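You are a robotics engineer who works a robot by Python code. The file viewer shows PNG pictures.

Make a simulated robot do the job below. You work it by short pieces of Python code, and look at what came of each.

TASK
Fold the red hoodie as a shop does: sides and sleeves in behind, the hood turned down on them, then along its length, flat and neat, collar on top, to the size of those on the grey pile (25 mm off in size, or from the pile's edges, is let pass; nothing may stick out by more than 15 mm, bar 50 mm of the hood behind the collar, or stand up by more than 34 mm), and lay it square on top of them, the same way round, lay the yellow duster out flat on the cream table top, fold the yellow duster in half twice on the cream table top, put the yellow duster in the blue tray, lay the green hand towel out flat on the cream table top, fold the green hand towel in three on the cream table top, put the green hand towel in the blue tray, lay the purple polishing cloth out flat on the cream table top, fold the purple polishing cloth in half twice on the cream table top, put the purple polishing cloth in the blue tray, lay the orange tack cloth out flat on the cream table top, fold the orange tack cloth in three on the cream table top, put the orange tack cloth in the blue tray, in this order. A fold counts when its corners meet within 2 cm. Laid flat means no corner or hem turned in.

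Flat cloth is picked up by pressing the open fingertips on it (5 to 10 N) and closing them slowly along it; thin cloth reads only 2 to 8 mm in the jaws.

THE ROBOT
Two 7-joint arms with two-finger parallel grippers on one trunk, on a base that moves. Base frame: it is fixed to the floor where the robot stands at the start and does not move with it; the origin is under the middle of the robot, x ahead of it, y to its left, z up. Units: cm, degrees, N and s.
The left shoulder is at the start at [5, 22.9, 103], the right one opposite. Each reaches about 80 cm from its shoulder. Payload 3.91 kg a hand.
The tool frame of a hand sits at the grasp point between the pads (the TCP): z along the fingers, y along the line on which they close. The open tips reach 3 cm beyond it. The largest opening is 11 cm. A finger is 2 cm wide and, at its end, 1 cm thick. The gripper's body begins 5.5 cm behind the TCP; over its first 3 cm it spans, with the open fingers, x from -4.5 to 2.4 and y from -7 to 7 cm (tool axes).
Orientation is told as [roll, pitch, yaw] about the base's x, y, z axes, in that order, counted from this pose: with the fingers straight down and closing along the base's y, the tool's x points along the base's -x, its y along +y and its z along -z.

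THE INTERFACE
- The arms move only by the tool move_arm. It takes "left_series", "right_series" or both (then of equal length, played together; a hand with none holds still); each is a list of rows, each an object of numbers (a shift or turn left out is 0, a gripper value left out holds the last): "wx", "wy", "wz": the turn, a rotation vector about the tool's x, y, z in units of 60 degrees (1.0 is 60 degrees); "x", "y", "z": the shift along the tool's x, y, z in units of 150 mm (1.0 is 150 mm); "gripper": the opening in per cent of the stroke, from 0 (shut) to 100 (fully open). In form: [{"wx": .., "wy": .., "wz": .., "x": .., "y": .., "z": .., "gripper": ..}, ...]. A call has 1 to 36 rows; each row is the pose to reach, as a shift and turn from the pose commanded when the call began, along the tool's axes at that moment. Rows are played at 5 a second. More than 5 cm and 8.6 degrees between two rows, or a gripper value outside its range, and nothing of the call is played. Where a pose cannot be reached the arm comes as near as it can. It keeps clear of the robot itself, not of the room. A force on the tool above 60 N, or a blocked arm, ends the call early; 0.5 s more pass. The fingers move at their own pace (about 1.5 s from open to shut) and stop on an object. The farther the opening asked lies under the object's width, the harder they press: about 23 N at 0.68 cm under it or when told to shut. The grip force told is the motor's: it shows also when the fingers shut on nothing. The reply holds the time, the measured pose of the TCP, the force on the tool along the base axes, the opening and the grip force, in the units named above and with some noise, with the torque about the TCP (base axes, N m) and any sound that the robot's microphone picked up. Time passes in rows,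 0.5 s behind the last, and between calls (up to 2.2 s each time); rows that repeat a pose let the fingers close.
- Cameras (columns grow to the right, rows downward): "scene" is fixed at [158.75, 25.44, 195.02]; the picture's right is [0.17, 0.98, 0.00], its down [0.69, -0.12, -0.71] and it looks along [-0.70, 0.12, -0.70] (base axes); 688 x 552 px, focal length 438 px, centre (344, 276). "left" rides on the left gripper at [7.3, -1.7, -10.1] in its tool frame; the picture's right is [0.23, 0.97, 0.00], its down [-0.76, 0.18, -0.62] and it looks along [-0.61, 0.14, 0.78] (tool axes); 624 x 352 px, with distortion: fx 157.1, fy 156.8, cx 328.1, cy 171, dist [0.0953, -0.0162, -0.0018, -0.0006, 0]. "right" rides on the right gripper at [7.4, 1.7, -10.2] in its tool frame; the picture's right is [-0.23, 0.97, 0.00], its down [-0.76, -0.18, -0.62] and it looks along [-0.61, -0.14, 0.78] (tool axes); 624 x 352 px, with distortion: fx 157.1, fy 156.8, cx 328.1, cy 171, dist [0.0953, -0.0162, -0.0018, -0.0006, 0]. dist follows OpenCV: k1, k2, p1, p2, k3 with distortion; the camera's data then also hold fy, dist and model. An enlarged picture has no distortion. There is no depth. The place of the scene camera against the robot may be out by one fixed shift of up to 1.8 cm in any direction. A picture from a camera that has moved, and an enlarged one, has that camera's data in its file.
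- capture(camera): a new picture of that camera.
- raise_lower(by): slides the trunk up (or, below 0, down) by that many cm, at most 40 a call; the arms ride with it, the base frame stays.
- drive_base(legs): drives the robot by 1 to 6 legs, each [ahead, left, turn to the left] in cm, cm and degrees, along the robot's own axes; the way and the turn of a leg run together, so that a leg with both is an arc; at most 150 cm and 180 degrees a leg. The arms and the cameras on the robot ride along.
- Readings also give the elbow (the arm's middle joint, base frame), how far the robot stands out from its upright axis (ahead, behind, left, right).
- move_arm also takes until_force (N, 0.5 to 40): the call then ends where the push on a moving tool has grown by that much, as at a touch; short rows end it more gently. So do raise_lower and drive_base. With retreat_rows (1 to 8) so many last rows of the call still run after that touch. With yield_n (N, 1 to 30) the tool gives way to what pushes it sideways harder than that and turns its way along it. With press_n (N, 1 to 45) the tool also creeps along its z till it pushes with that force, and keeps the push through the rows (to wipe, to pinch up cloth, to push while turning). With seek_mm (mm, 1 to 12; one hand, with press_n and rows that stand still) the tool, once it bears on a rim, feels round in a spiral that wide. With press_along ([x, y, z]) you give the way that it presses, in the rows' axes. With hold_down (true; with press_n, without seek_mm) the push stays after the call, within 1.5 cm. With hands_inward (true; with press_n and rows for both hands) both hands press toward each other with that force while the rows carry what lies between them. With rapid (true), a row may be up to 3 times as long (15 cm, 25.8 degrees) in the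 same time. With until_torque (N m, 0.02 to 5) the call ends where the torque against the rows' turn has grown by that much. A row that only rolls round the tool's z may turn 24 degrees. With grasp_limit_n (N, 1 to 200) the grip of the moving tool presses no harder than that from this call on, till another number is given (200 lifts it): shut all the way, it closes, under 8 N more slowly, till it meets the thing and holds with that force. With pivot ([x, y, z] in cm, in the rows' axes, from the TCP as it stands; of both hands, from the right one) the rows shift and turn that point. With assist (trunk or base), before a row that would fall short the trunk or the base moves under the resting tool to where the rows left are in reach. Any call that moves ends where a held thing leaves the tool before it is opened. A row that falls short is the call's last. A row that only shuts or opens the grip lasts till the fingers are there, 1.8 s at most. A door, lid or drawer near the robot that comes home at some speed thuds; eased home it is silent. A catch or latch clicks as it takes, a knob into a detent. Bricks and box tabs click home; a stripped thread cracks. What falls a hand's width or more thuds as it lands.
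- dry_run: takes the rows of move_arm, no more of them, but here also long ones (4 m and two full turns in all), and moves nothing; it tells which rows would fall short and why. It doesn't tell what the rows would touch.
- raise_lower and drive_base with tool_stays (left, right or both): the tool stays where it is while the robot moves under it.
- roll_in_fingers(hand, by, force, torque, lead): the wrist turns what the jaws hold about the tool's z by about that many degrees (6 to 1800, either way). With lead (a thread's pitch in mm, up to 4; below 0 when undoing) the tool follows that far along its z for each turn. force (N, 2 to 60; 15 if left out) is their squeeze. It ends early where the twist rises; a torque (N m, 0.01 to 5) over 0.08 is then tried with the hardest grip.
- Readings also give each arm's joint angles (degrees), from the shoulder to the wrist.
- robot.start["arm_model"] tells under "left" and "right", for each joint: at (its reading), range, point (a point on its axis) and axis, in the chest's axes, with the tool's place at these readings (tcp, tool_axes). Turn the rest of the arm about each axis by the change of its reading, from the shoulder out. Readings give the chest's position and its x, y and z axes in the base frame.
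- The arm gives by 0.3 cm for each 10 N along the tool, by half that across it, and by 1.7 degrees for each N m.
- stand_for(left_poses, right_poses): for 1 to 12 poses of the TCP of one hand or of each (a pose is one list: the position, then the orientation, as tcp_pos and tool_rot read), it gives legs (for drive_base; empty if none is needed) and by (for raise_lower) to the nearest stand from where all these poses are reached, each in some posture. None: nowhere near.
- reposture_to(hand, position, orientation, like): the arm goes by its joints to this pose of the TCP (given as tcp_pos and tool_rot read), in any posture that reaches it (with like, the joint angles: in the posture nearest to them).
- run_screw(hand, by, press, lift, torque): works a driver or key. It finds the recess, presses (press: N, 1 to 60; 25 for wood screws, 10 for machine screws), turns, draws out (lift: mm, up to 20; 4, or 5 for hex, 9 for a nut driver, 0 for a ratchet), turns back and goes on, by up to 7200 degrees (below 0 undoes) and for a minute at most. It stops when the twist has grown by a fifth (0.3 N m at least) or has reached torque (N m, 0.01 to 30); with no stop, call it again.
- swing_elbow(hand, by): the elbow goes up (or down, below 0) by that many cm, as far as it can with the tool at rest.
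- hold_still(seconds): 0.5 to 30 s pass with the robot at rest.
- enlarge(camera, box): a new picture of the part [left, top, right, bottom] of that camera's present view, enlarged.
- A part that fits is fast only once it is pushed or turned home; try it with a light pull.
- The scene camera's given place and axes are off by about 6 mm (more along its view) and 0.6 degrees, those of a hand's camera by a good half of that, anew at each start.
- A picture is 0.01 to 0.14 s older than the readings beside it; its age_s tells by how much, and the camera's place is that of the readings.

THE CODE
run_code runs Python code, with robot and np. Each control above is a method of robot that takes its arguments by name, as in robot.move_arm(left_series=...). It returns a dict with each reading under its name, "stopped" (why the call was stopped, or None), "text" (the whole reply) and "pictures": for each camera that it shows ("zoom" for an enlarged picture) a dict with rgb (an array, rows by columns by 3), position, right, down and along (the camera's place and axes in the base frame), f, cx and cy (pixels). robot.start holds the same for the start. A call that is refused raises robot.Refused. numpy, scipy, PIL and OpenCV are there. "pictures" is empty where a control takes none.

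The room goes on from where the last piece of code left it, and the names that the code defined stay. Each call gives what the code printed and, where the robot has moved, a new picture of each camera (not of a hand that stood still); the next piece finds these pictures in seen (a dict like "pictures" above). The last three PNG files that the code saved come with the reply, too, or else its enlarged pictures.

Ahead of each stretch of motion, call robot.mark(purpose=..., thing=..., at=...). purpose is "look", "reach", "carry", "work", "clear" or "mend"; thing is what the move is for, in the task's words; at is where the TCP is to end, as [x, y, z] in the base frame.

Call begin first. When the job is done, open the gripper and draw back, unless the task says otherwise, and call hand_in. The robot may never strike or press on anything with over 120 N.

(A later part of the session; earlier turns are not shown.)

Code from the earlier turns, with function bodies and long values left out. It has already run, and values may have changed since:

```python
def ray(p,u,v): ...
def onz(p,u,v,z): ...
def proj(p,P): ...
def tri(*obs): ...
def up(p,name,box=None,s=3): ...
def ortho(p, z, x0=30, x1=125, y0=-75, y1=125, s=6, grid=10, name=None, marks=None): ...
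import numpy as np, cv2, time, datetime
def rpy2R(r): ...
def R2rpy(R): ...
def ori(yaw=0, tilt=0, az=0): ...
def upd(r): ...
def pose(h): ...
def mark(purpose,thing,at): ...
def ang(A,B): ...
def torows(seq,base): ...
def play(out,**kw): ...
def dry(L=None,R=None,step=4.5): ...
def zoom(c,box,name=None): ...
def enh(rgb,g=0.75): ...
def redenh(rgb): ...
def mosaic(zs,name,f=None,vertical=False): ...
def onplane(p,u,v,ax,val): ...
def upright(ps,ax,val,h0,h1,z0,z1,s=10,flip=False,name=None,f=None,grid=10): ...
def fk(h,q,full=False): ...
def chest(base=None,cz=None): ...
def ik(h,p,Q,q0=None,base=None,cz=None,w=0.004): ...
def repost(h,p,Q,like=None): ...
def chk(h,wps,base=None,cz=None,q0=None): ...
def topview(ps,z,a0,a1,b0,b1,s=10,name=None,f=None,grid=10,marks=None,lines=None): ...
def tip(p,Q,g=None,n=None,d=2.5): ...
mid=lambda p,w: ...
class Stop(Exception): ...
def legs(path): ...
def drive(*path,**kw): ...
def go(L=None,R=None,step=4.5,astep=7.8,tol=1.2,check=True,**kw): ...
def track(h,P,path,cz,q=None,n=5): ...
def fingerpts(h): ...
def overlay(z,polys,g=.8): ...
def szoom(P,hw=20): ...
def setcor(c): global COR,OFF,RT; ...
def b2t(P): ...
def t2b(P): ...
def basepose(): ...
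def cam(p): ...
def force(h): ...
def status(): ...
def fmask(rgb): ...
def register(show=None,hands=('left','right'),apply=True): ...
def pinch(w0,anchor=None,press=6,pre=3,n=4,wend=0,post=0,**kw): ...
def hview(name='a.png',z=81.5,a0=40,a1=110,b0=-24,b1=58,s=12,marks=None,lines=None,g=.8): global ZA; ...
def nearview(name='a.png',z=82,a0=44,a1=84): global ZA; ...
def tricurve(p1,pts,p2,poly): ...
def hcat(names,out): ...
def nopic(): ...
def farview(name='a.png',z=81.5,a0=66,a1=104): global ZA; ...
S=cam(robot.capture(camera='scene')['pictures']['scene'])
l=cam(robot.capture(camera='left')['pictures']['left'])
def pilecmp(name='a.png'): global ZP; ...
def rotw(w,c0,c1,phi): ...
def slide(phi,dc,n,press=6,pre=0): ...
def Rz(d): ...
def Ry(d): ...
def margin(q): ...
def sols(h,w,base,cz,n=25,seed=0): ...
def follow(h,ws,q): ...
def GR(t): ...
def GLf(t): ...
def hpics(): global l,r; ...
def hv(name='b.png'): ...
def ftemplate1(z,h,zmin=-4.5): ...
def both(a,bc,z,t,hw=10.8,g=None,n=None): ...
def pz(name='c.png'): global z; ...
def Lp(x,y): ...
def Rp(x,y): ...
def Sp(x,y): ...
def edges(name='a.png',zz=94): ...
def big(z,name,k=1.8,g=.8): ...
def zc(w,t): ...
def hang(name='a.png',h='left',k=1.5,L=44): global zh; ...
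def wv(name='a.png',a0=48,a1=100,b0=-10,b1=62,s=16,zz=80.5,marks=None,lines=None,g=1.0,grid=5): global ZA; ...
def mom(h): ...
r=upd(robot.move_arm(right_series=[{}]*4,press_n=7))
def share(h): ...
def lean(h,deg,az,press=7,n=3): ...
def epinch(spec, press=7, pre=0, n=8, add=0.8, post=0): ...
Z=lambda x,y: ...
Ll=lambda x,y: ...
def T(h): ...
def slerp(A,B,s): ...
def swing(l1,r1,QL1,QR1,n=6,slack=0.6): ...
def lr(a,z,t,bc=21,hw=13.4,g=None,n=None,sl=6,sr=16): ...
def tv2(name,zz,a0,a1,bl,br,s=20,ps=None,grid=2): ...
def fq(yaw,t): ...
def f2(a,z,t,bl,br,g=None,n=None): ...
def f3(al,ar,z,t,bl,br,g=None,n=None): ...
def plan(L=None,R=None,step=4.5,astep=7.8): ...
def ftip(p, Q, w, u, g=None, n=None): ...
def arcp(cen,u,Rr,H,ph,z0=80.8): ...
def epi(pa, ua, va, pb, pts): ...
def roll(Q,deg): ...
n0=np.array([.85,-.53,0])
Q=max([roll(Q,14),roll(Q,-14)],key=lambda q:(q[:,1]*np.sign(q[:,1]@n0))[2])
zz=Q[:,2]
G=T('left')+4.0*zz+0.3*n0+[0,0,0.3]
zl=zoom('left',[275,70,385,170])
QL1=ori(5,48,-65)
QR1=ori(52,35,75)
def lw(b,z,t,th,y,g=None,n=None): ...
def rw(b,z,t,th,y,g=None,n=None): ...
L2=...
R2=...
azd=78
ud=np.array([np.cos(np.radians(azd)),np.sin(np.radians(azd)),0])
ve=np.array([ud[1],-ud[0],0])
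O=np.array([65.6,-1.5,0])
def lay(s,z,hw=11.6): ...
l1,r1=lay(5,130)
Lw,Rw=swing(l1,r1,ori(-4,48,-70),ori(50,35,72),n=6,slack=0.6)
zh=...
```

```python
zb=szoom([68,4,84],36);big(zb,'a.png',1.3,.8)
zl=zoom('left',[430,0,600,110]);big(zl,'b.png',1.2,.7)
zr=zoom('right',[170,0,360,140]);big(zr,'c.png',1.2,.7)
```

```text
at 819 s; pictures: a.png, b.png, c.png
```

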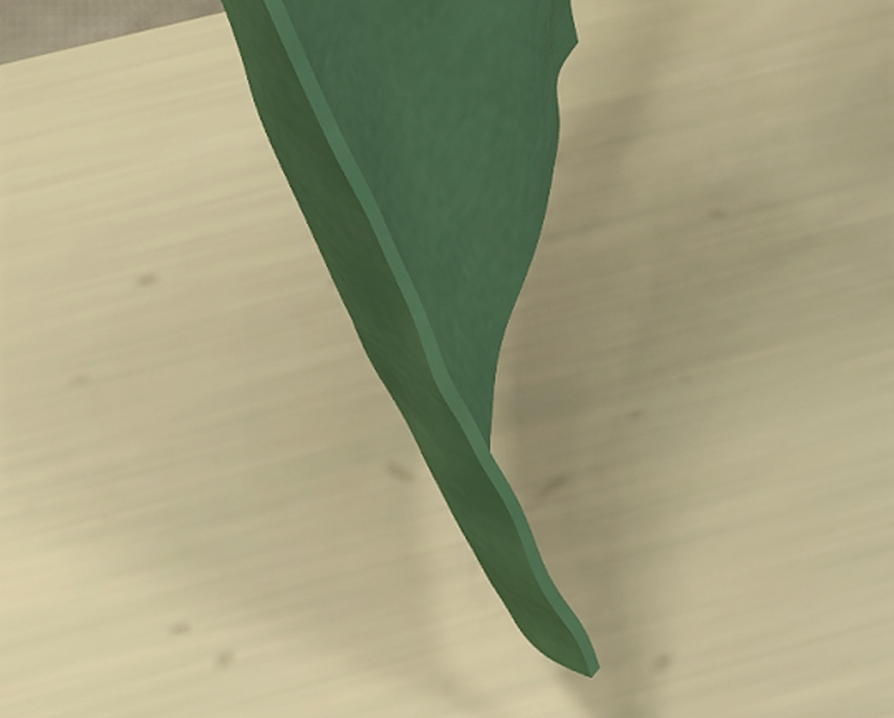

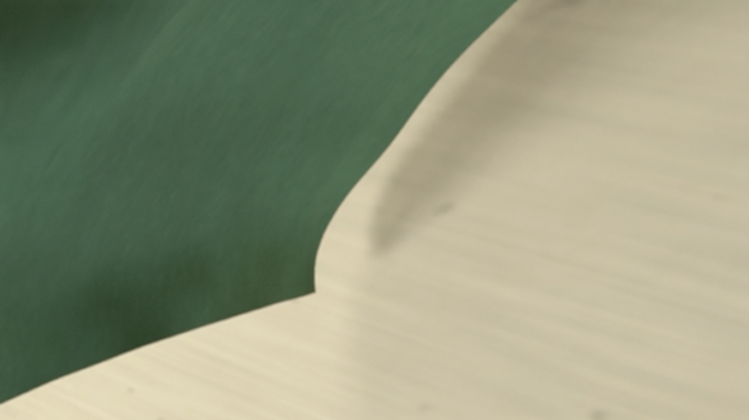

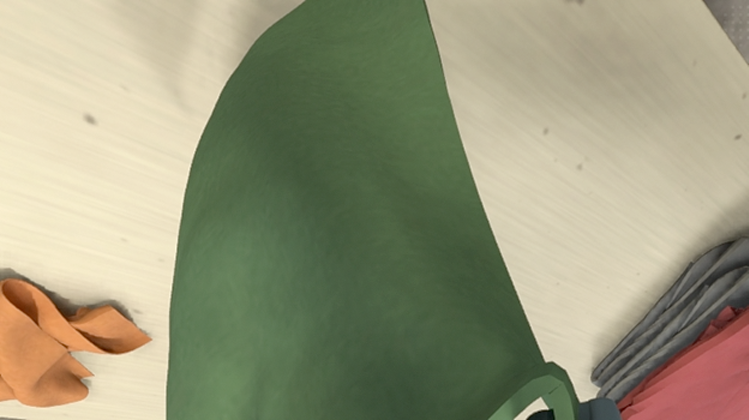

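```python
print(tri((zb,595/1.3,672/1.3),(zl,316/1.2,292/1.2)),onz(zb,577/1.3,42/1.3,86))
def lay2(s,z,tl,thl,yl,tr,yr,g=None,n=None,hw=11.05):
    a,b=lay(s,z,hw);return tip(a,ori(yl,tl,thl),g,n),tip(b,ori(yr,tr,72),g,n)
W=[lay2(2,127,48,-70,-4,35,48),lay2(2.5,124.5,48,-70,-4,33,48),lay2(8,122,46,-72,-5,30,52),lay2(16,116,42,-78,-7,24,62),lay2(29,103,36,-88,-8,12,78),lay2(41,91,32,-100,-8,5,88),lay2(46.5,85,30,-102,-6,3,90),lay2(48.5,82.3,30,-102,-5,3,90)]
chk('left',[w[0] for w in W]);chk('right',[w[1] for w in W]);print(dry(L=[w[0] for w in W],R=[w[1] for w in W])['text'])
```

```text
(array([82.84335641,  5.64067459, 86.2906137 ]), [0.05, 0.05]) [57.15405474 10.69638552 86.        ]
l [ 76.  -0. 129.] [ 113  -20  -75   45  -78   62 -115] err 0.0 elbow [ 59.  39. 131.]
l [ 76.   0. 126.] [ 111  -17  -77   51  -80   59 -113] err 0.0 elbow [ 60.  40. 129.]
l [ 78.   6. 124.] [ 107   -7  -78   63  -79   60 -113] err 0.0 elbow [ 62.  45. 128.]
l [ 79.  13. 118.] [  99    6  -79   72  -76   63 -121] err 0.0 elbow [ 64.  52. 124.]
l [ 82.  26. 105.] [  87   21  -82   76  -73   67 -138] err 0.0 elbow [ 63.  60. 117.]
l [85. 38. 93.] [  77   26  -83   61  -70   73 -160] err 0.0 elbow [ 61.  62. 112.]
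l [86. 43. 87.] [  67   24  -71   49  -82   79 -169] err 0.0 elbow [ 60.  61. 108.]
l [87. 45. 84.] [  62   24  -62   48  -90   80 -169] err 1.3 elbow [ 59.  62. 106.]
r [ 55.   1. 129.] [ 120   82  -61  120  -40  100 -166] err 0.0 elbow [ 39. -26. 123.]
r [ 55.   2. 127.] [ 118   83  -63  124  -41   98 -166] err 0.0 elbow [ 39. -26. 122.]
r [ 56.   7. 124.] [ 116   74  -65  129  -47   91 -162] err 0.0 elbow [ 43. -25. 124.]
r [ 58.  15. 118.] [ 112   57  -72  134  -61   83 -157] err 0.0 elbow [ 51. -20. 126.]
r [ 61.  29. 105.] [ 102   22  -91  122  -84   77 -157] err 0.0 elbow [ 63.  -5. 125.]
r [63. 41. 93.] [  93   -6 -104   92  -90   71 -169] err 0.3 elbow [ 64.  10. 120.]
r [64. 46. 87.] [  90  -18 -113   78  -90   64 -169] err 2.8 elbow [ 63.  16. 118.]
r [65. 48. 85.] [  84  -20 -113   73  -95   64 -169] err 3.6 elbow [ 62.  17. 115.]
dry 19 rows: left hand would fall short: row 19 (row 19: joint 7 at its end (1 is at the shoulder); short by 1.9 cm and 0.0 degrees; another posture of the arm reaches the last pose; with assist the robot looks for a place from which the rows are in reach)
right hand would fall short: row 17, 18, 19 (row 17: joint 7 at its end (1 is at the shoulder); short by 1.2 cm and 1.0 degrees; another posture of the arm reaches the last pose; with assist the robot looks for a place from which the rows are in reach)
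left hand would fall short: row 19 (row 19: joint 7 at its end (1 is at the shoulder); short by 1.9 cm and 0.0 degrees; another posture of the arm reaches the last pose; with assist the robot looks for a place from which the rows are in reach)
right hand would fall short: row 17, 18, 19 (row 17: joint 7 at its end (1 is at the shoulder); short by 1.2 cm and 1.0 degrees; another posture of the arm reaches the last pose; with assist the robot looks for a place from which the rows are in reach)
at 819 s; pictures: scene
```

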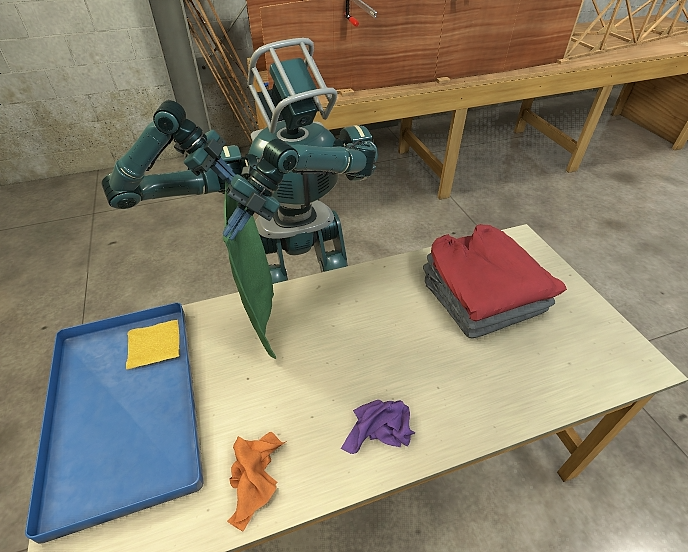

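```python
W=[lay2(2.5,126.5,48,-70,-4,35,48),lay2(3,124.4,48,-70,-4,33,48),lay2(8,123.2,46,-72,-5,30,52),lay2(14,121,44,-75,-6,26,58),lay2(20,117,42,-80,-7,22,64),lay2(26,112,38,-85,-7,17,70)]
print(dry(L=[w[0] for w in W],R=[w[1] for w in W])['text'])
go(L=[w[0] for w in W],R=[w[1] for w in W],step=3,astep=6);status()
zb=szoom([70,12,88],46);big(zb,'a.png',1.5,.8)
```

```text
dry 10 rows: every row is in reach
every row is in reach
L tip [ 82.   21.7 111.9] z [ 0.06 -0.62 -0.78] y [ 0.14  0.78 -0.61] w 0.32 F [-0.8 -0.1  0.1] q [94, 17, -78, 73, -71, 70, -132]
R tip [ 60.1  26.4 111.8] z [ 0.09  0.28 -0.96] y [-0.94  0.35  0.01] w 0.3 F [ 0.9 -0.  -0.6] q [111, 32, -82, 124, -72, 80, -154]
base [28.3 27.3  1. ] chest 119.04 t 822.3 | 12:30
at 823 s; pictures: scene, right, left, a.png
```

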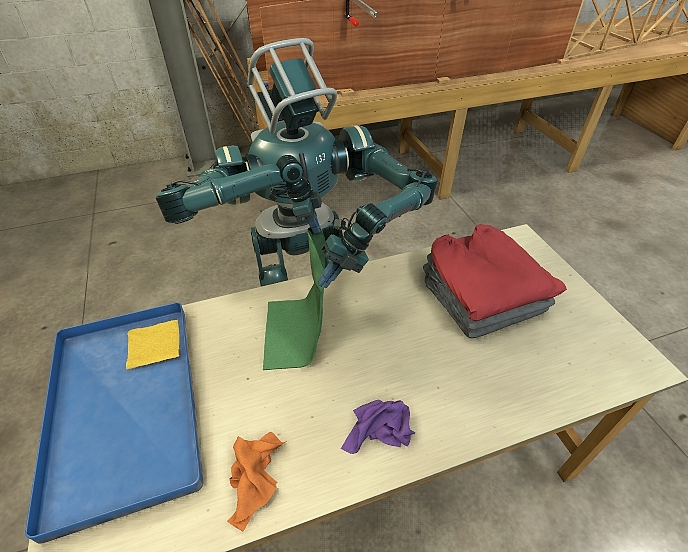

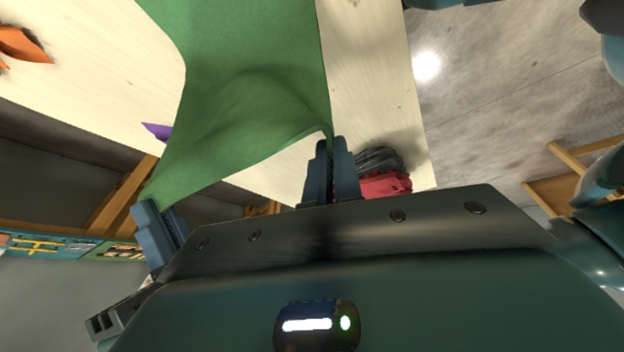

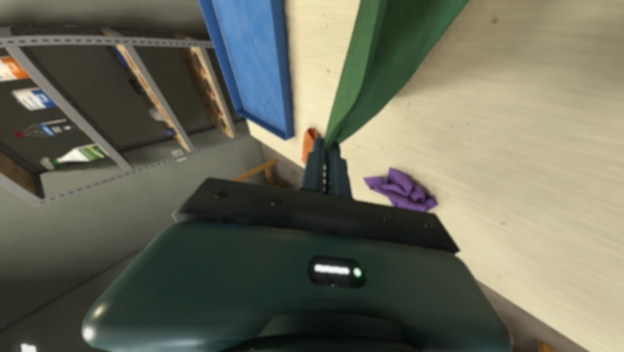

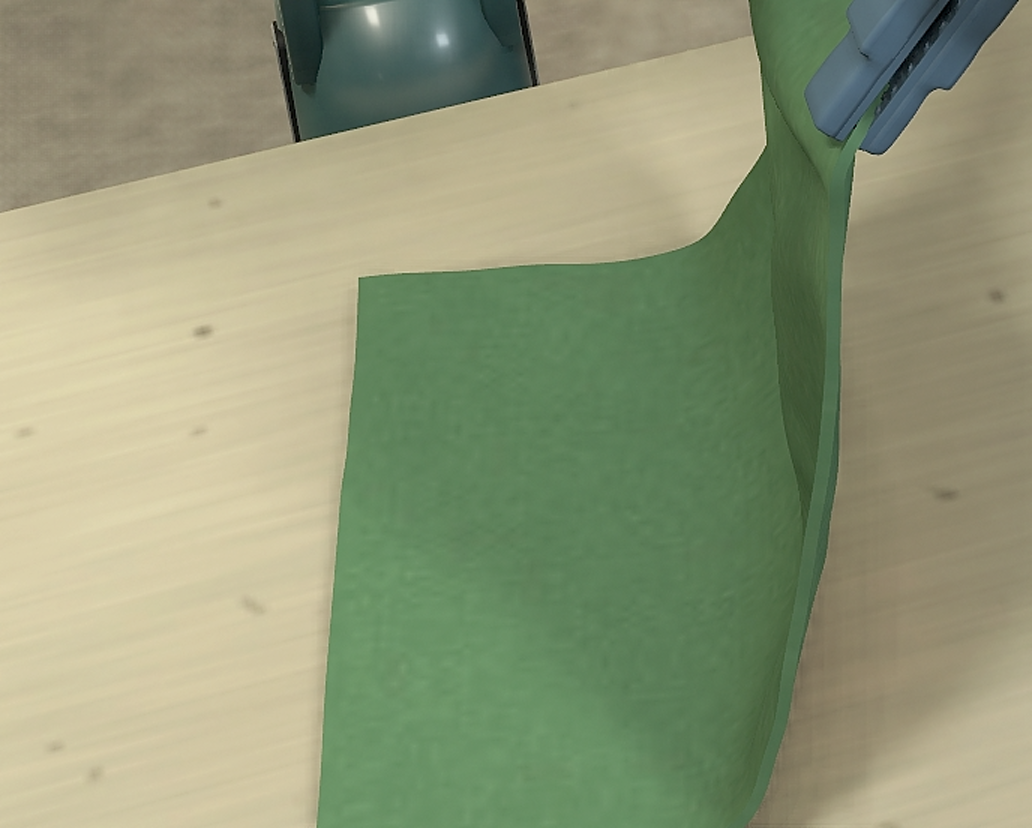

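```python
Pn=onz(zb,359/1.5,277/1.5,80.6);Pf=onz(S if False else cam(seen['scene']),263,369,80.6);print(Pn,Pf,(Pn-O)@ud,(Pf-O)@ud,(Pn-O)@ve,(Pf-O)@ve)
def lay3(s,z,tl,yl,tr,yr,g=None,n=None,hw=11.1,dv=1.0):
    a,b=lay(s,z,hw);return tip(a+dv*ve,ori(yl,tl,-102),g,n),tip(b+dv*ve,ori(yr,tr,72),g,n)
W=[lay3(35,102,32,-4,14,74),lay3(43,92,28,2,12,76),lay3(48,85.5,26,6,12,76),lay3(50,82.3,25,8,12,76)]
chk('left',[w[0] for w in W]);chk('right',[w[1] for w in W]);print(dry(L=[w[0] for w in W],R=[w[1] for w in W])['text'])
```

```text
[54.44210166  8.51543631 80.6       ] [81.24484445  1.29956729 80.6       ] 7.476717490628547 5.9911360910979985 -12.996397786048382 14.720904295243733
l [ 85.  32. 104.] [  87   19  -81   61  -68   80 -145] err 0.0 elbow [ 63.  59. 118.]
l [87. 39. 94.] [  79   23  -85   55  -71   77 -152] err 0.0 elbow [ 62.  61. 114.]
l [88. 44. 88.] [  74   23  -86   44  -72   75 -159] err 0.0 elbow [ 61.  61. 111.]
l [88. 46. 85.] [  72   20  -86   36  -72   75 -163] err 0.0 elbow [ 61.  60. 110.]
r [ 63.  34. 104.] [ 102   13  -94  112  -86   73 -154] err 0.0 elbow [ 64.   0. 125.]
r [65. 42. 94.] [  91   -4 -102   92  -94   67 -158] err 0.0 elbow [ 65.   9. 119.]
r [66. 47. 88.] [  83  -14 -107   75  -97   63 -163] err 0.0 elbow [ 63.  14. 115.]
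r [66. 49. 85.] [  79  -19 -109   66  -98   60 -167] err 0.0 elbow [ 62.  17. 113.]
dry 9 rows: every row is in reach
every row is in reach
at 824 s; pictures: scene
```

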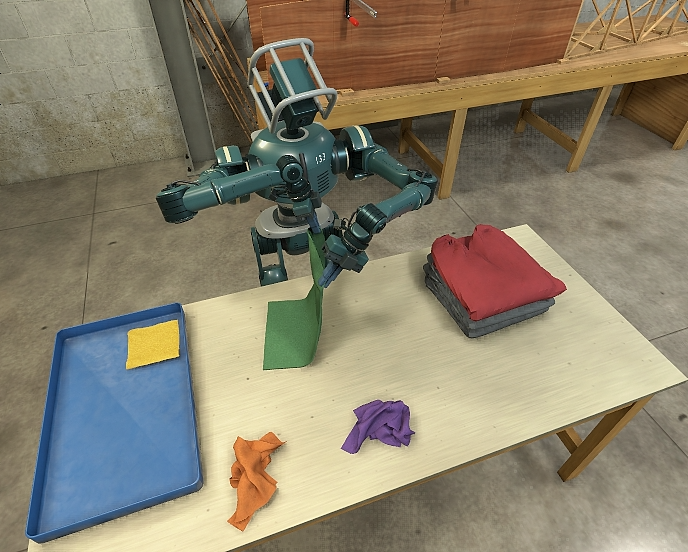

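```python
go(L=[w[0] for w in W[:3]],R=[w[1] for w in W[:3]],step=3.2,astep=6);status()
zb=szoom([74,42,84],36);big(zb,'a.png',1.5,.8)
hpics();big(r,'b.png',1.6,.8)
```

```text
L tip [87.4 43.1 85.4] z [-0.09 -0.43 -0.9 ] y [-0.12  0.9  -0.42] w 0.27 F [-0.  -0.2  0.2] q [74, 21, -85, 41, -73, 77, -161]
R tip [65.4 47.5 85.7] z [ 0.06  0.2  -0.98] y [-0.97  0.24 -0.01] w 0.3 F [0.4 0.8 0.5] q [84, -14, -107, 75, -96, 62, -163]
base [28.3 27.3  1. ] chest 118.95 t 826.9 | 12:31
at 828 s; pictures: scene, right, left, a.png, b.png
```

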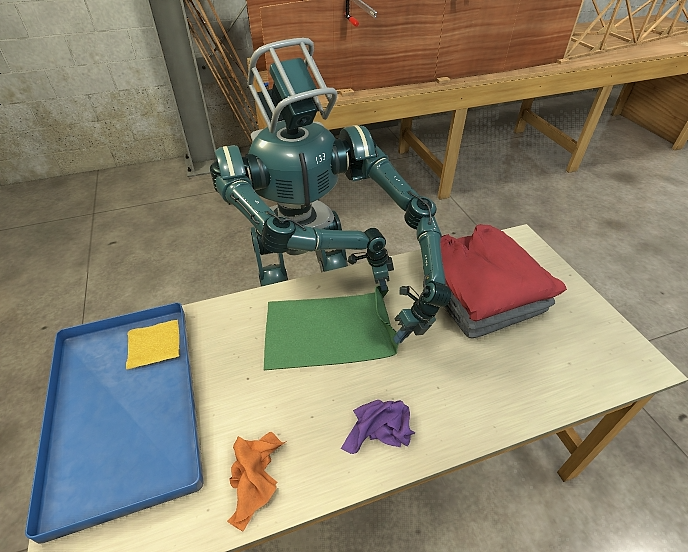

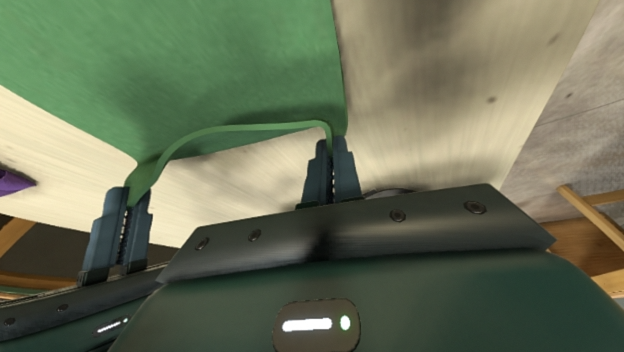

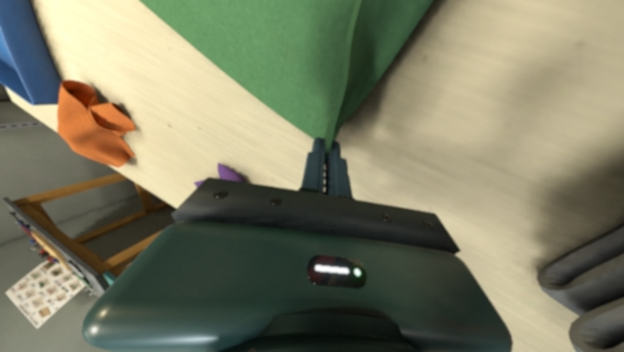

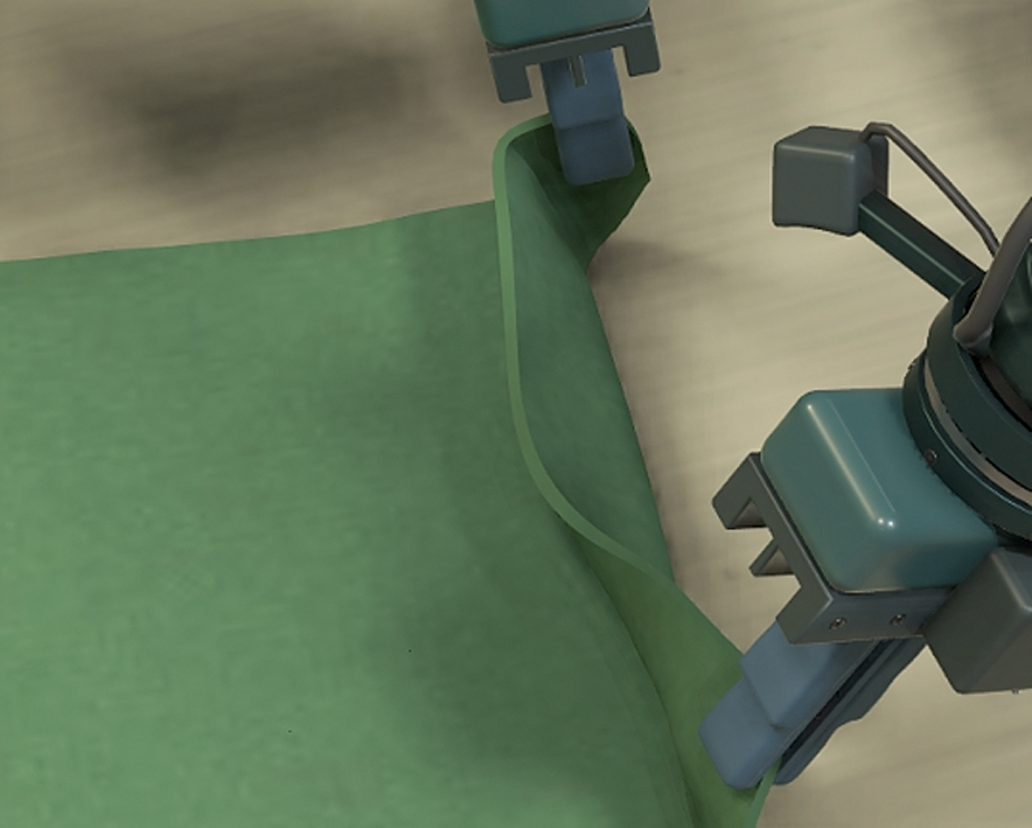

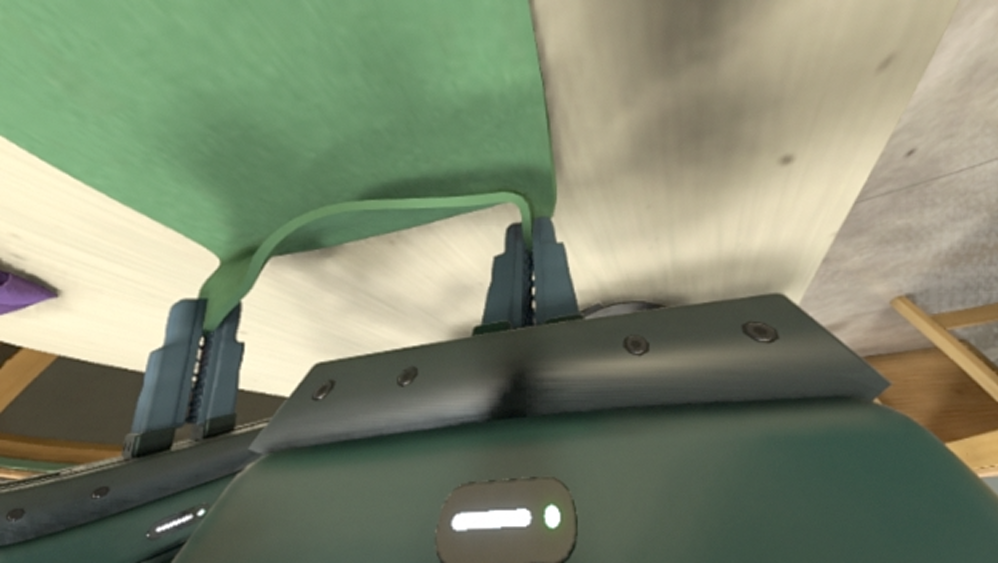

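```python
a1,b1=lay(50,82.4,11.5);a1=a1+ve*0.6;b1=b1+ve*0.6
L1=[tip(a1+0.6*ud-[0,0,.4],ori(10,30,-102))];R1=[tip(b1,ori(72,13,72))]
L2=[tip(a1+1.2*ud+[0,0,.1],ori(10,28,-102),2.2,3),tip(a1+4.5*ud+[0,0,0.3],ori(14,20,-102),2.5,3),tip(a1+4*ud+[-1,0,7],ori(20,10,-102),3.5),tip(a1+2*ud+[-4,0,13],ori(30,3,-102),4)]
R2=[tip(b1+[-.5,0,0],ori(72,13,72),2.4,3),tip(b1+[-.5,0,4.5],ori(70,13,72),3,3),tip(b1+[-2,-6,11],ori(60,8,72),4),tip(b1+[-3,-22,15],ori(30,4,72),4)]
chk('left',L1+L2);chk('right',R1+R2);print(dry(L=L1+L2,R=R1+R2)['text'])
go(L=L1,R=R1,step=2)
mark('clear','green hand towel',[84,47,97])
go(L=L2,R=R2,step=3.5);status()
wv('a.png',48,100,-4,62,s=15,zz=80.5,g=.8);
```

```text
l [88. 47. 84.] [  70   18  -82   28  -70   78 -169] err 0.0 elbow [ 61.  58. 109.]
l [88. 47. 85.] [  71   19  -83   30  -71   78 -167] err 0.0 elbow [ 61.  59. 110.]
l [89. 50. 85.] [  73   21  -87   32  -75   77 -160] err 0.0 elbow [ 61.  60. 111.]
l [88. 49. 92.] [  82   28  -91   55  -83   79 -136] err 0.0 elbow [ 61.  64. 115.]
l [84. 47. 98.] [  90   32  -93   73  -87   85 -110] err 0.0 elbow [ 60.  66. 119.]
r [65. 49. 85.] [  79  -19 -109   68  -98   59 -160] err 0.0 elbow [ 62.  17. 113.]
r [65. 49. 85.] [  79  -19 -110   69  -99   59 -159] err 0.0 elbow [ 62.  17. 113.]
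r [65. 49. 89.] [  84  -17 -106   73  -96   63 -156] err 0.0 elbow [ 63.  16. 116.]
r [63. 43. 96.] [  93   -8 -101   89  -90   72 -142] err 0.0 elbow [ 64.  11. 120.]
r [ 62.  28. 100.] [ 101   19 -101  117  -85   75 -113] err 0.0 elbow [ 64.  -3. 124.]
dry 13 rows: every row is in reach
every row is in reach
L tip [84.3 47.  95.3] z [-0.01 -0.05 -1.  ] y [-0.5   0.86 -0.04] w 3.99 F [ 0.  -0.5  0.5] q [91, 31, -97, 72, -84, 83, -111]
R tip [62.2 27.8 97.5] z [ 0.02  0.06 -1.  ] y [-0.49  0.87  0.05] w 4.01 F [0.2 1.5 0. ] q [100, 19, -99, 116, -86, 77, -113]
base [28.3 27.3  1. ] chest 118.95 t 832.1 | 12:31
at 832 s; pictures: scene, right, left, a.png
```

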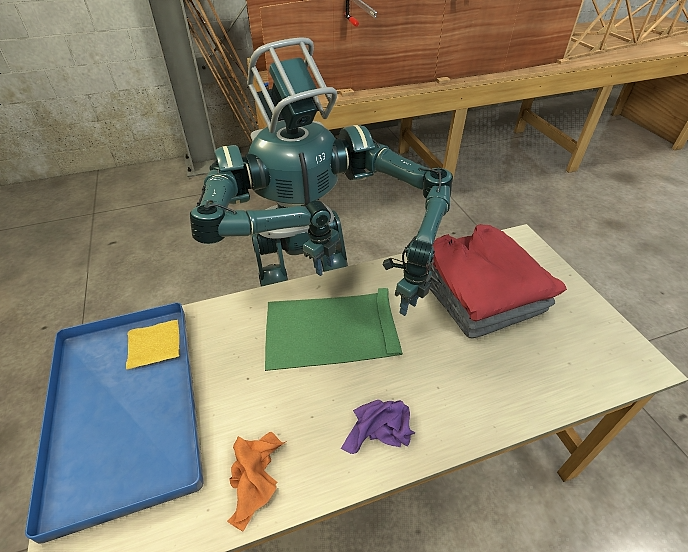

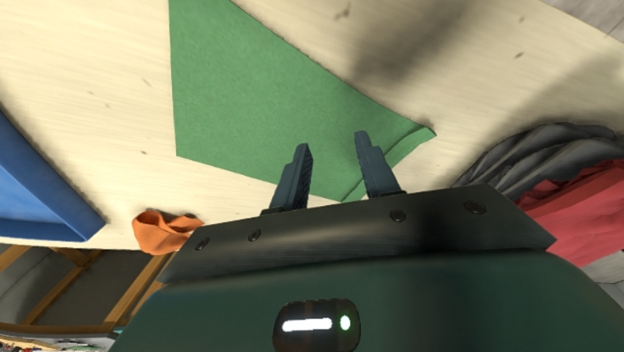

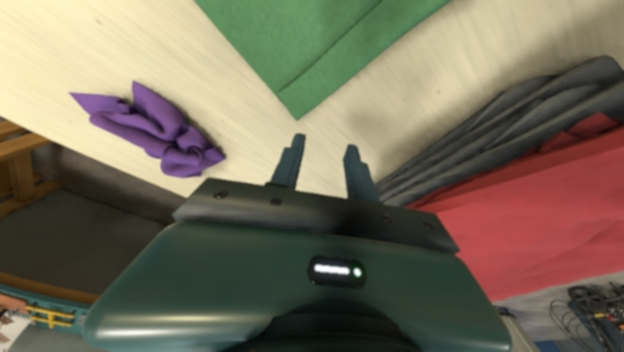

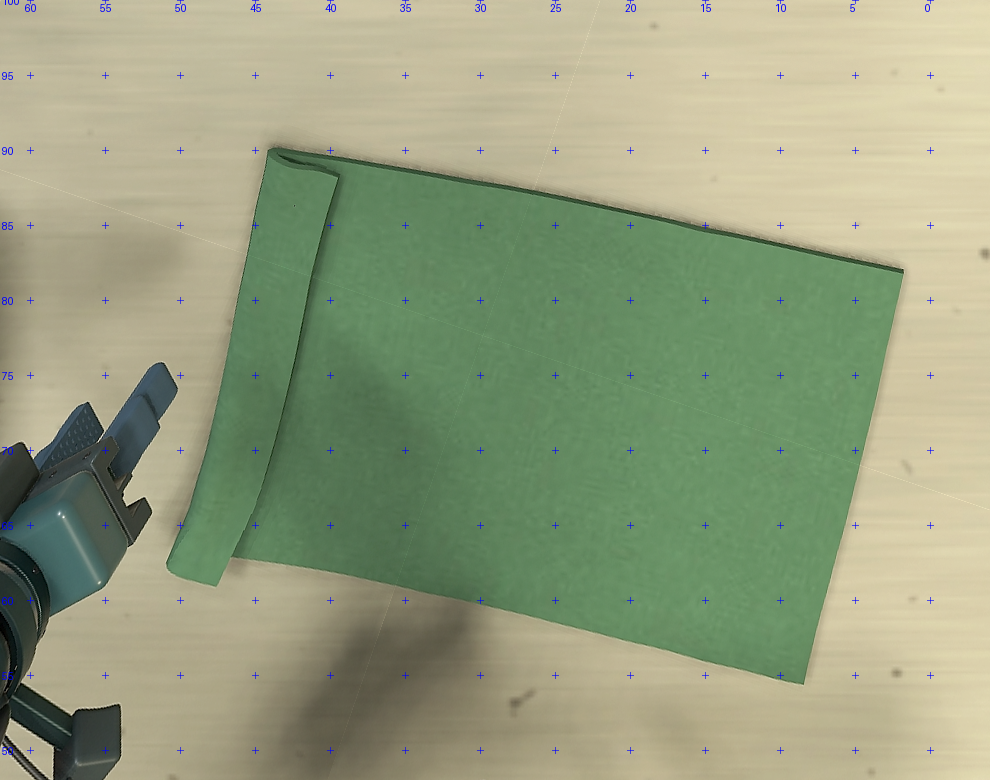

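```python
zb=szoom([76,45,81],30);big(zb,'a.png',1.4,.75)
zr=zoom('right',[330,105,460,205]);big(zr,'b.png',1.5,.7)
zl=zoom('left',[250,0,460,130]);big(zl,'c.png',1.5,.7)
```

```text
at 832 s; pictures: a.png, b.png, c.png
```

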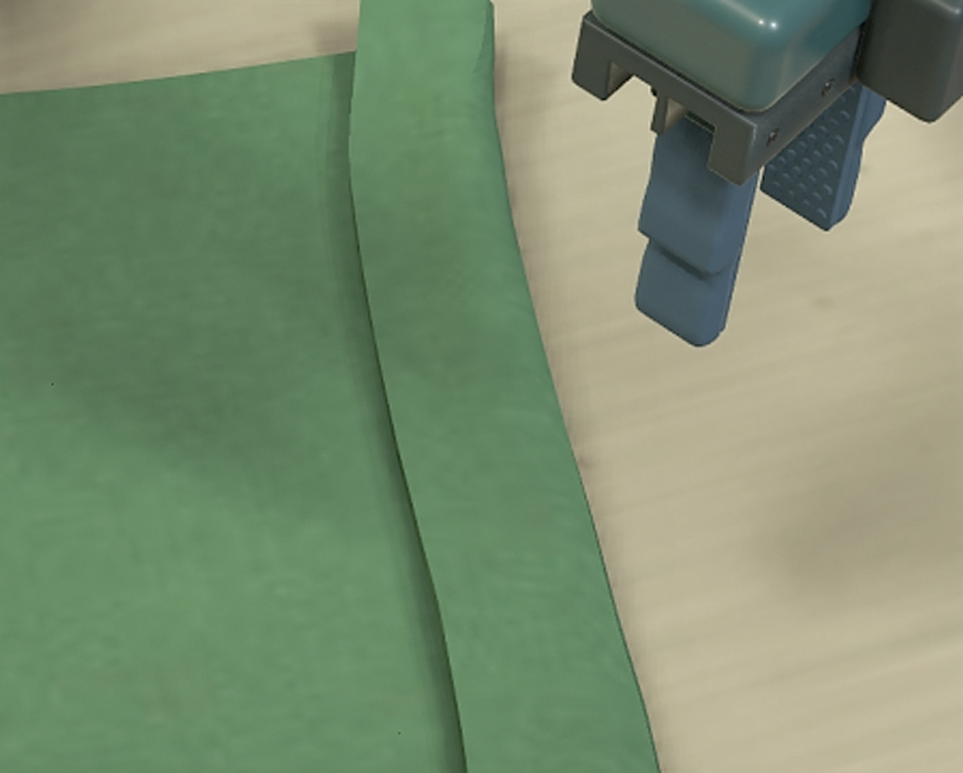

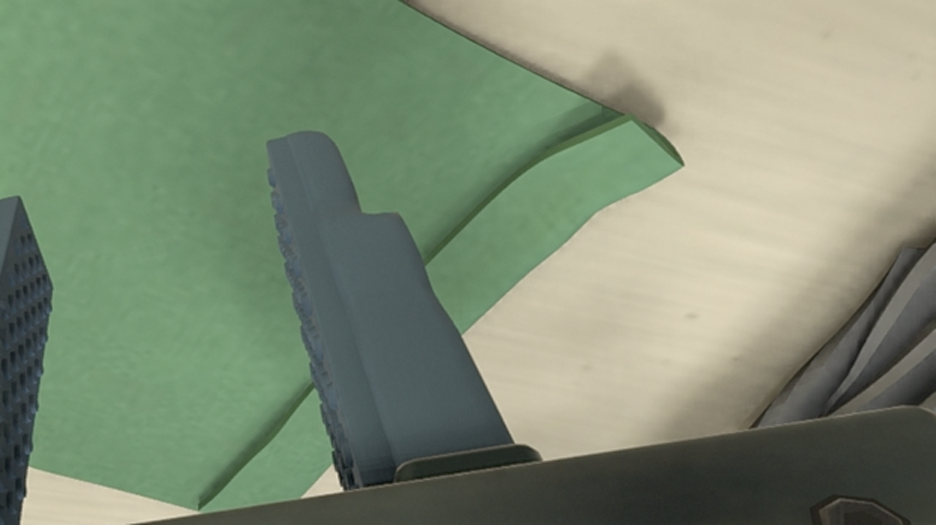

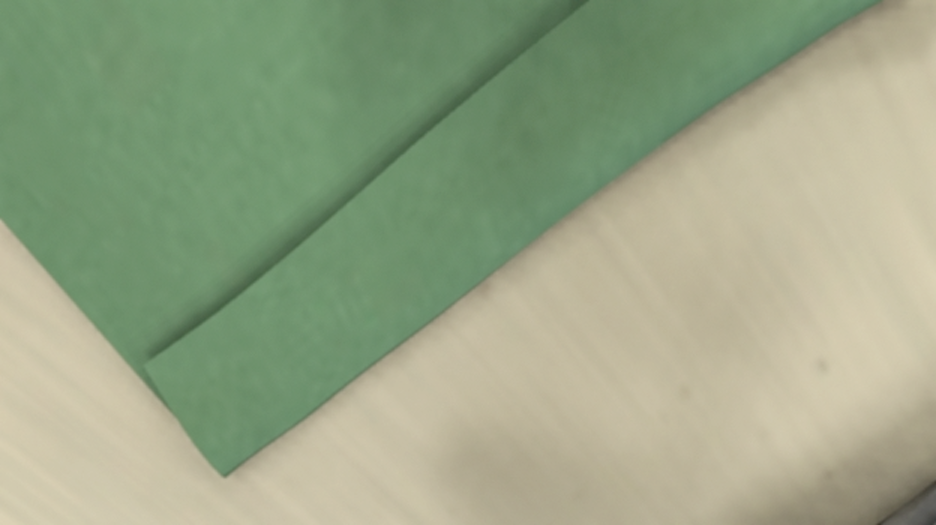

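```python
mark('mend','green hand towel',[76.3,43,83.8])
azd=78;c=np.array([76.2,42.2,0])+0.8*ud
Q=ori(168,3.6,azd)
Lw=[tip((81,46,93),ori(90,2,azd),4),tip(c+[0,0,87],ori(160,3.6,azd),4),tip(c+[0,0,83.5],Q,4),tip(c+[0,0,81.6],Q,4)]
Rw=[tip((63,17,96),ori(10,0,0),4),tip((64,8,94),ori(-10,0,0),4),tip((65,5,93),ori(-12,0,0),4),tip((65,5,93),ori(-12,0,0),4)]
print(dry(L=Lw,R=Rw)['text'])
go(L=Lw,R=Rw,step=3.5)
rr=upd(robot.move_arm(left_series=[{}]*4,press_n=4))
status();print(share('left'),share('left')[0]@ud)
zl=zoom('left',[250,60,410,200]);big(zl,'c.png',1.5,.7)
```

```text
dry 20 rows: every row is in reach
every row is in reach
L tip [76.1 42.9 81.2] z [ 0.01  0.06 -1.  ] y [-0.21 -0.98 -0.06] w 3.99 F [-0.6 -0.1  3.4] q [80, 29, -106, 86, -100, 71, 48]
R tip [65.1  5.  93. ] z [-0.  0. -1.] y [0.2  0.98 0.  ] w 4.01 F [0.2 0.1 0.1] q [98, 60, -109, 124, -94, 77, -103]
base [28.3 27.3  1. ] chest 119.4 t 837.4 | 12:33
(array([ 0.81, -0.12,  0.  ]), 3.4) 0.0510307574743285
at 837 s; pictures: scene, right, left, c.png
```

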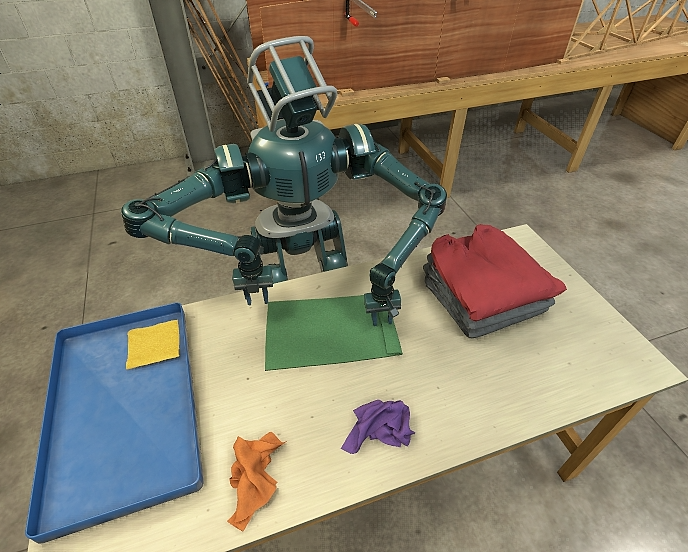

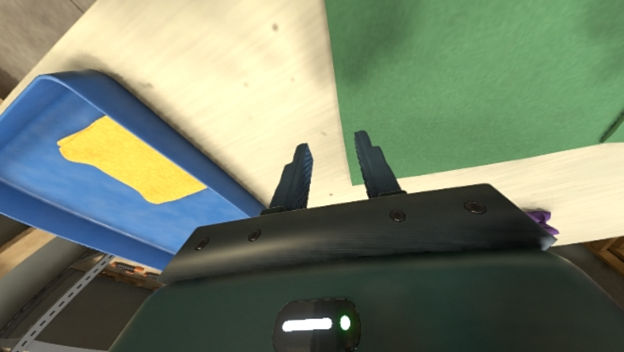

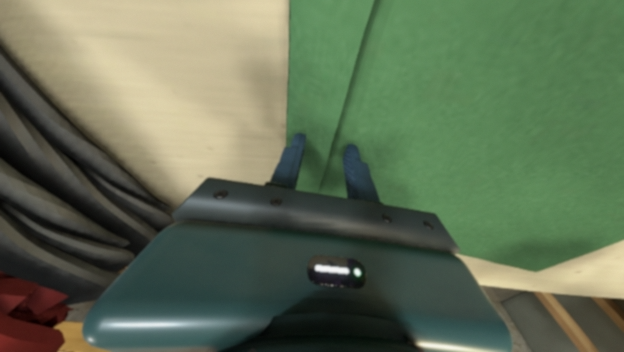

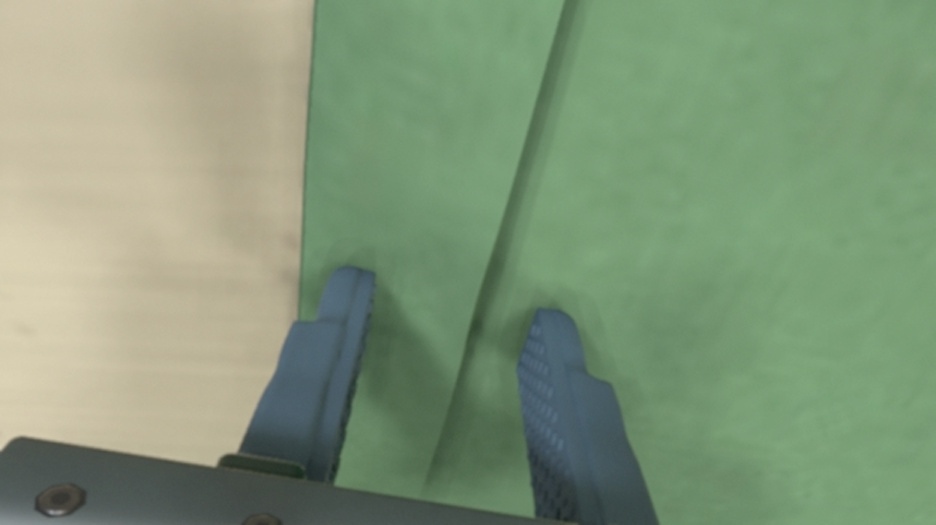

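```python
def epinch2(spec,press=6,n=8,a0=0,a1=0.8,post=1):
    a={}
    for h,(w,u) in spec.items():
        Q=pose(h)[1];u=np.asarray(u,float);u=u/np.linalg.norm(u);ax=np.array([u[1],-u[0],0]);rows=[]
        for x in ([w] if a0 else [])+list(np.linspace(w,0,n+1)[1:])+[0]*post:
            d=Q.T@(u*(w-max(x,0.3))/2)/15;wv_=Q.T@ax*(a0+(a1-a0)*(1-x/w))/60
            rows.append(dict(gripper=float(x/11*100),x=float(d[0]),y=float(d[1]),z=float(d[2]),wx=float(wv_[0]),wy=float(wv_[1]),wz=float(wv_[2])))
        a[h+'_series']=rows
    return upd(robot.move_arm(**a,press_n=press,pivot=[0,0,3]) if len(a)==1 else robot.move_arm(**a,press_n=press))
rr=epinch2({'left':(4,ud)},press=4,n=8,a0=-1.0,a1=2.0,post=2);status()
zl=zoom('left',[250,30,410,200]);big(zl,'c.png',1.5,.7)
zb=szoom([76,45,81],30);big(zb,'a.png',1.4,.75)
```

```text
L tip [76.5 44.7 81.2] z [ 0.02  0.09 -1.  ] y [-0.21 -0.97 -0.09] w 0.37 F [-0.8 -1.8  4.9] q [80, 30, -107, 86, -101, 71, 47]
R tip [65.1  5.  93. ] z [-0.  0. -1.] y [0.2  0.98 0.  ] w 4.01 F [-0.5  0.1  0.1] q [98, 60, -109, 124, -94, 77, -103]
base [28.3 27.3  1. ] chest 119.4 t 840.1 | 12:33
at 840 s; pictures: scene, left, c.png, a.png
```

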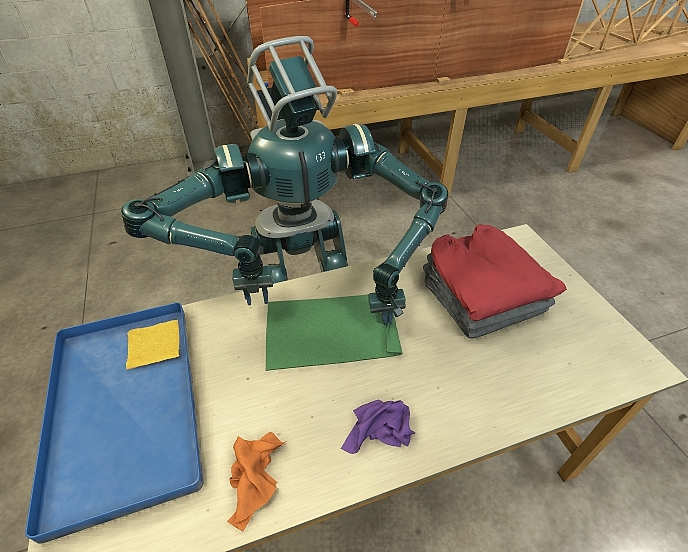

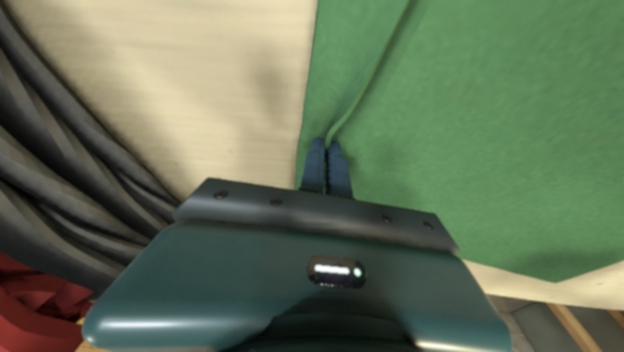

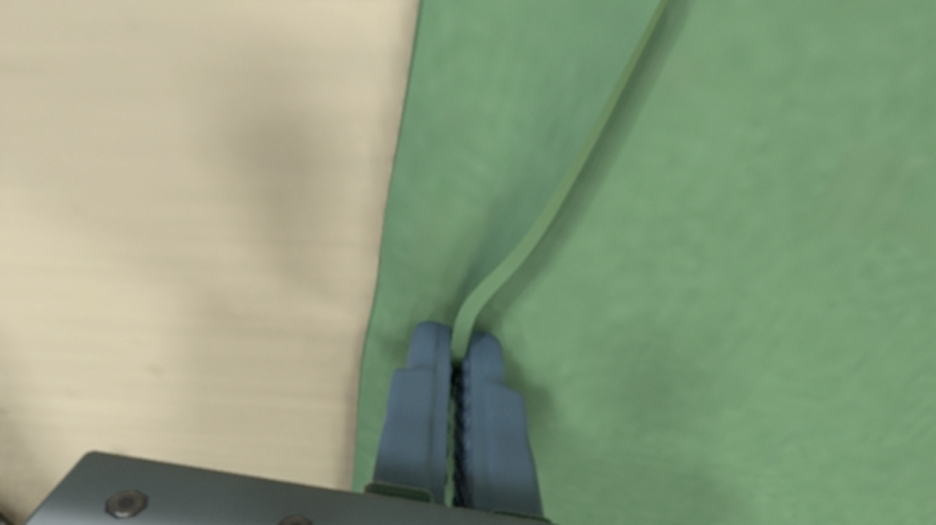

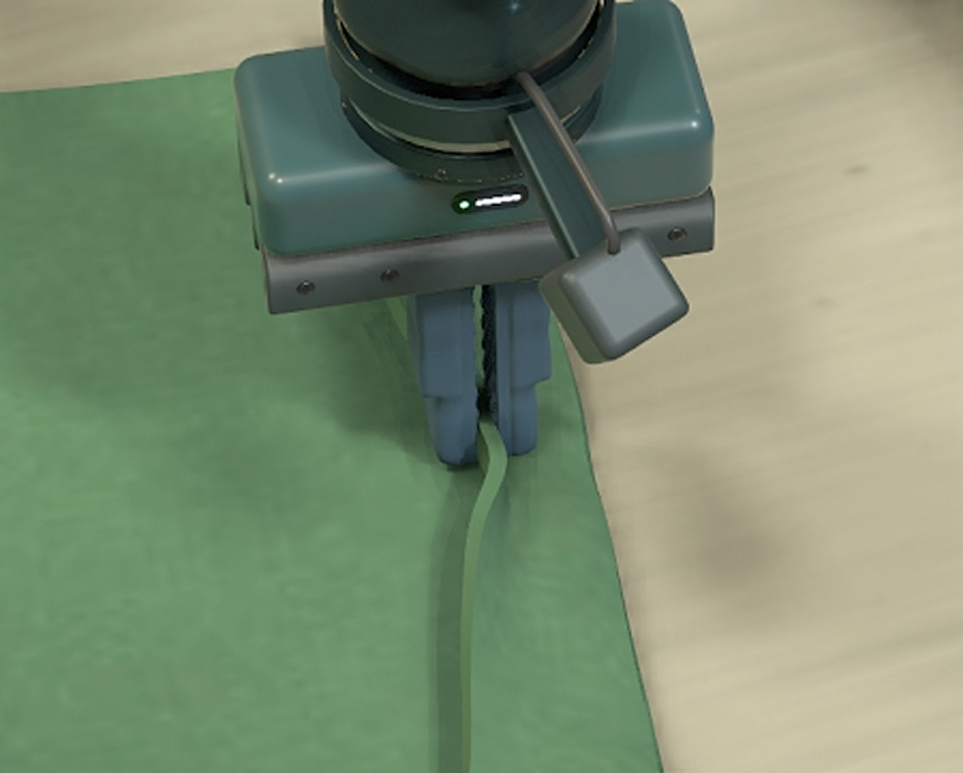

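```python
p0=T('left')*[1,1,0]
Lw=[tip(p0+1*ud+[0,0,85],ori(168,0,0),0),tip(p0+3*ud+[0,0,88.5],ori(168,8,258)),tip(p0+6*ud+[0,0,86],ori(168,12,258)),tip(p0+7.6*ud+[0,0,83.5],ori(168,12,258))]
go(L=Lw,step=2.5);status()
zl=zoom('left',[230,0,430,200]);big(zl,'c.png',1.5,.7)
zb=szoom([77,48,82],36);big(zb,'a.png',1.4,.75)
```

```text
L tip [78.3 52.3 83.2] z [-0.04 -0.2  -0.98] y [-0.2  -0.96  0.2 ] w 0.36 F [-0.2 -0.6 -0.4] q [77, 45, -98, 80, -84, 67, 19]
R tip [65.2  5.  93. ] z [-0.  0. -1.] y [0.2  0.98 0.  ] w 4.01 F [-0.7 -0.   0.5] q [98, 60, -109, 124, -94, 77, -103]
base [28.3 27.3  1. ] chest 119.4 t 842.0 | 12:33
at 842 s; pictures: scene, left, c.png, a.png
```

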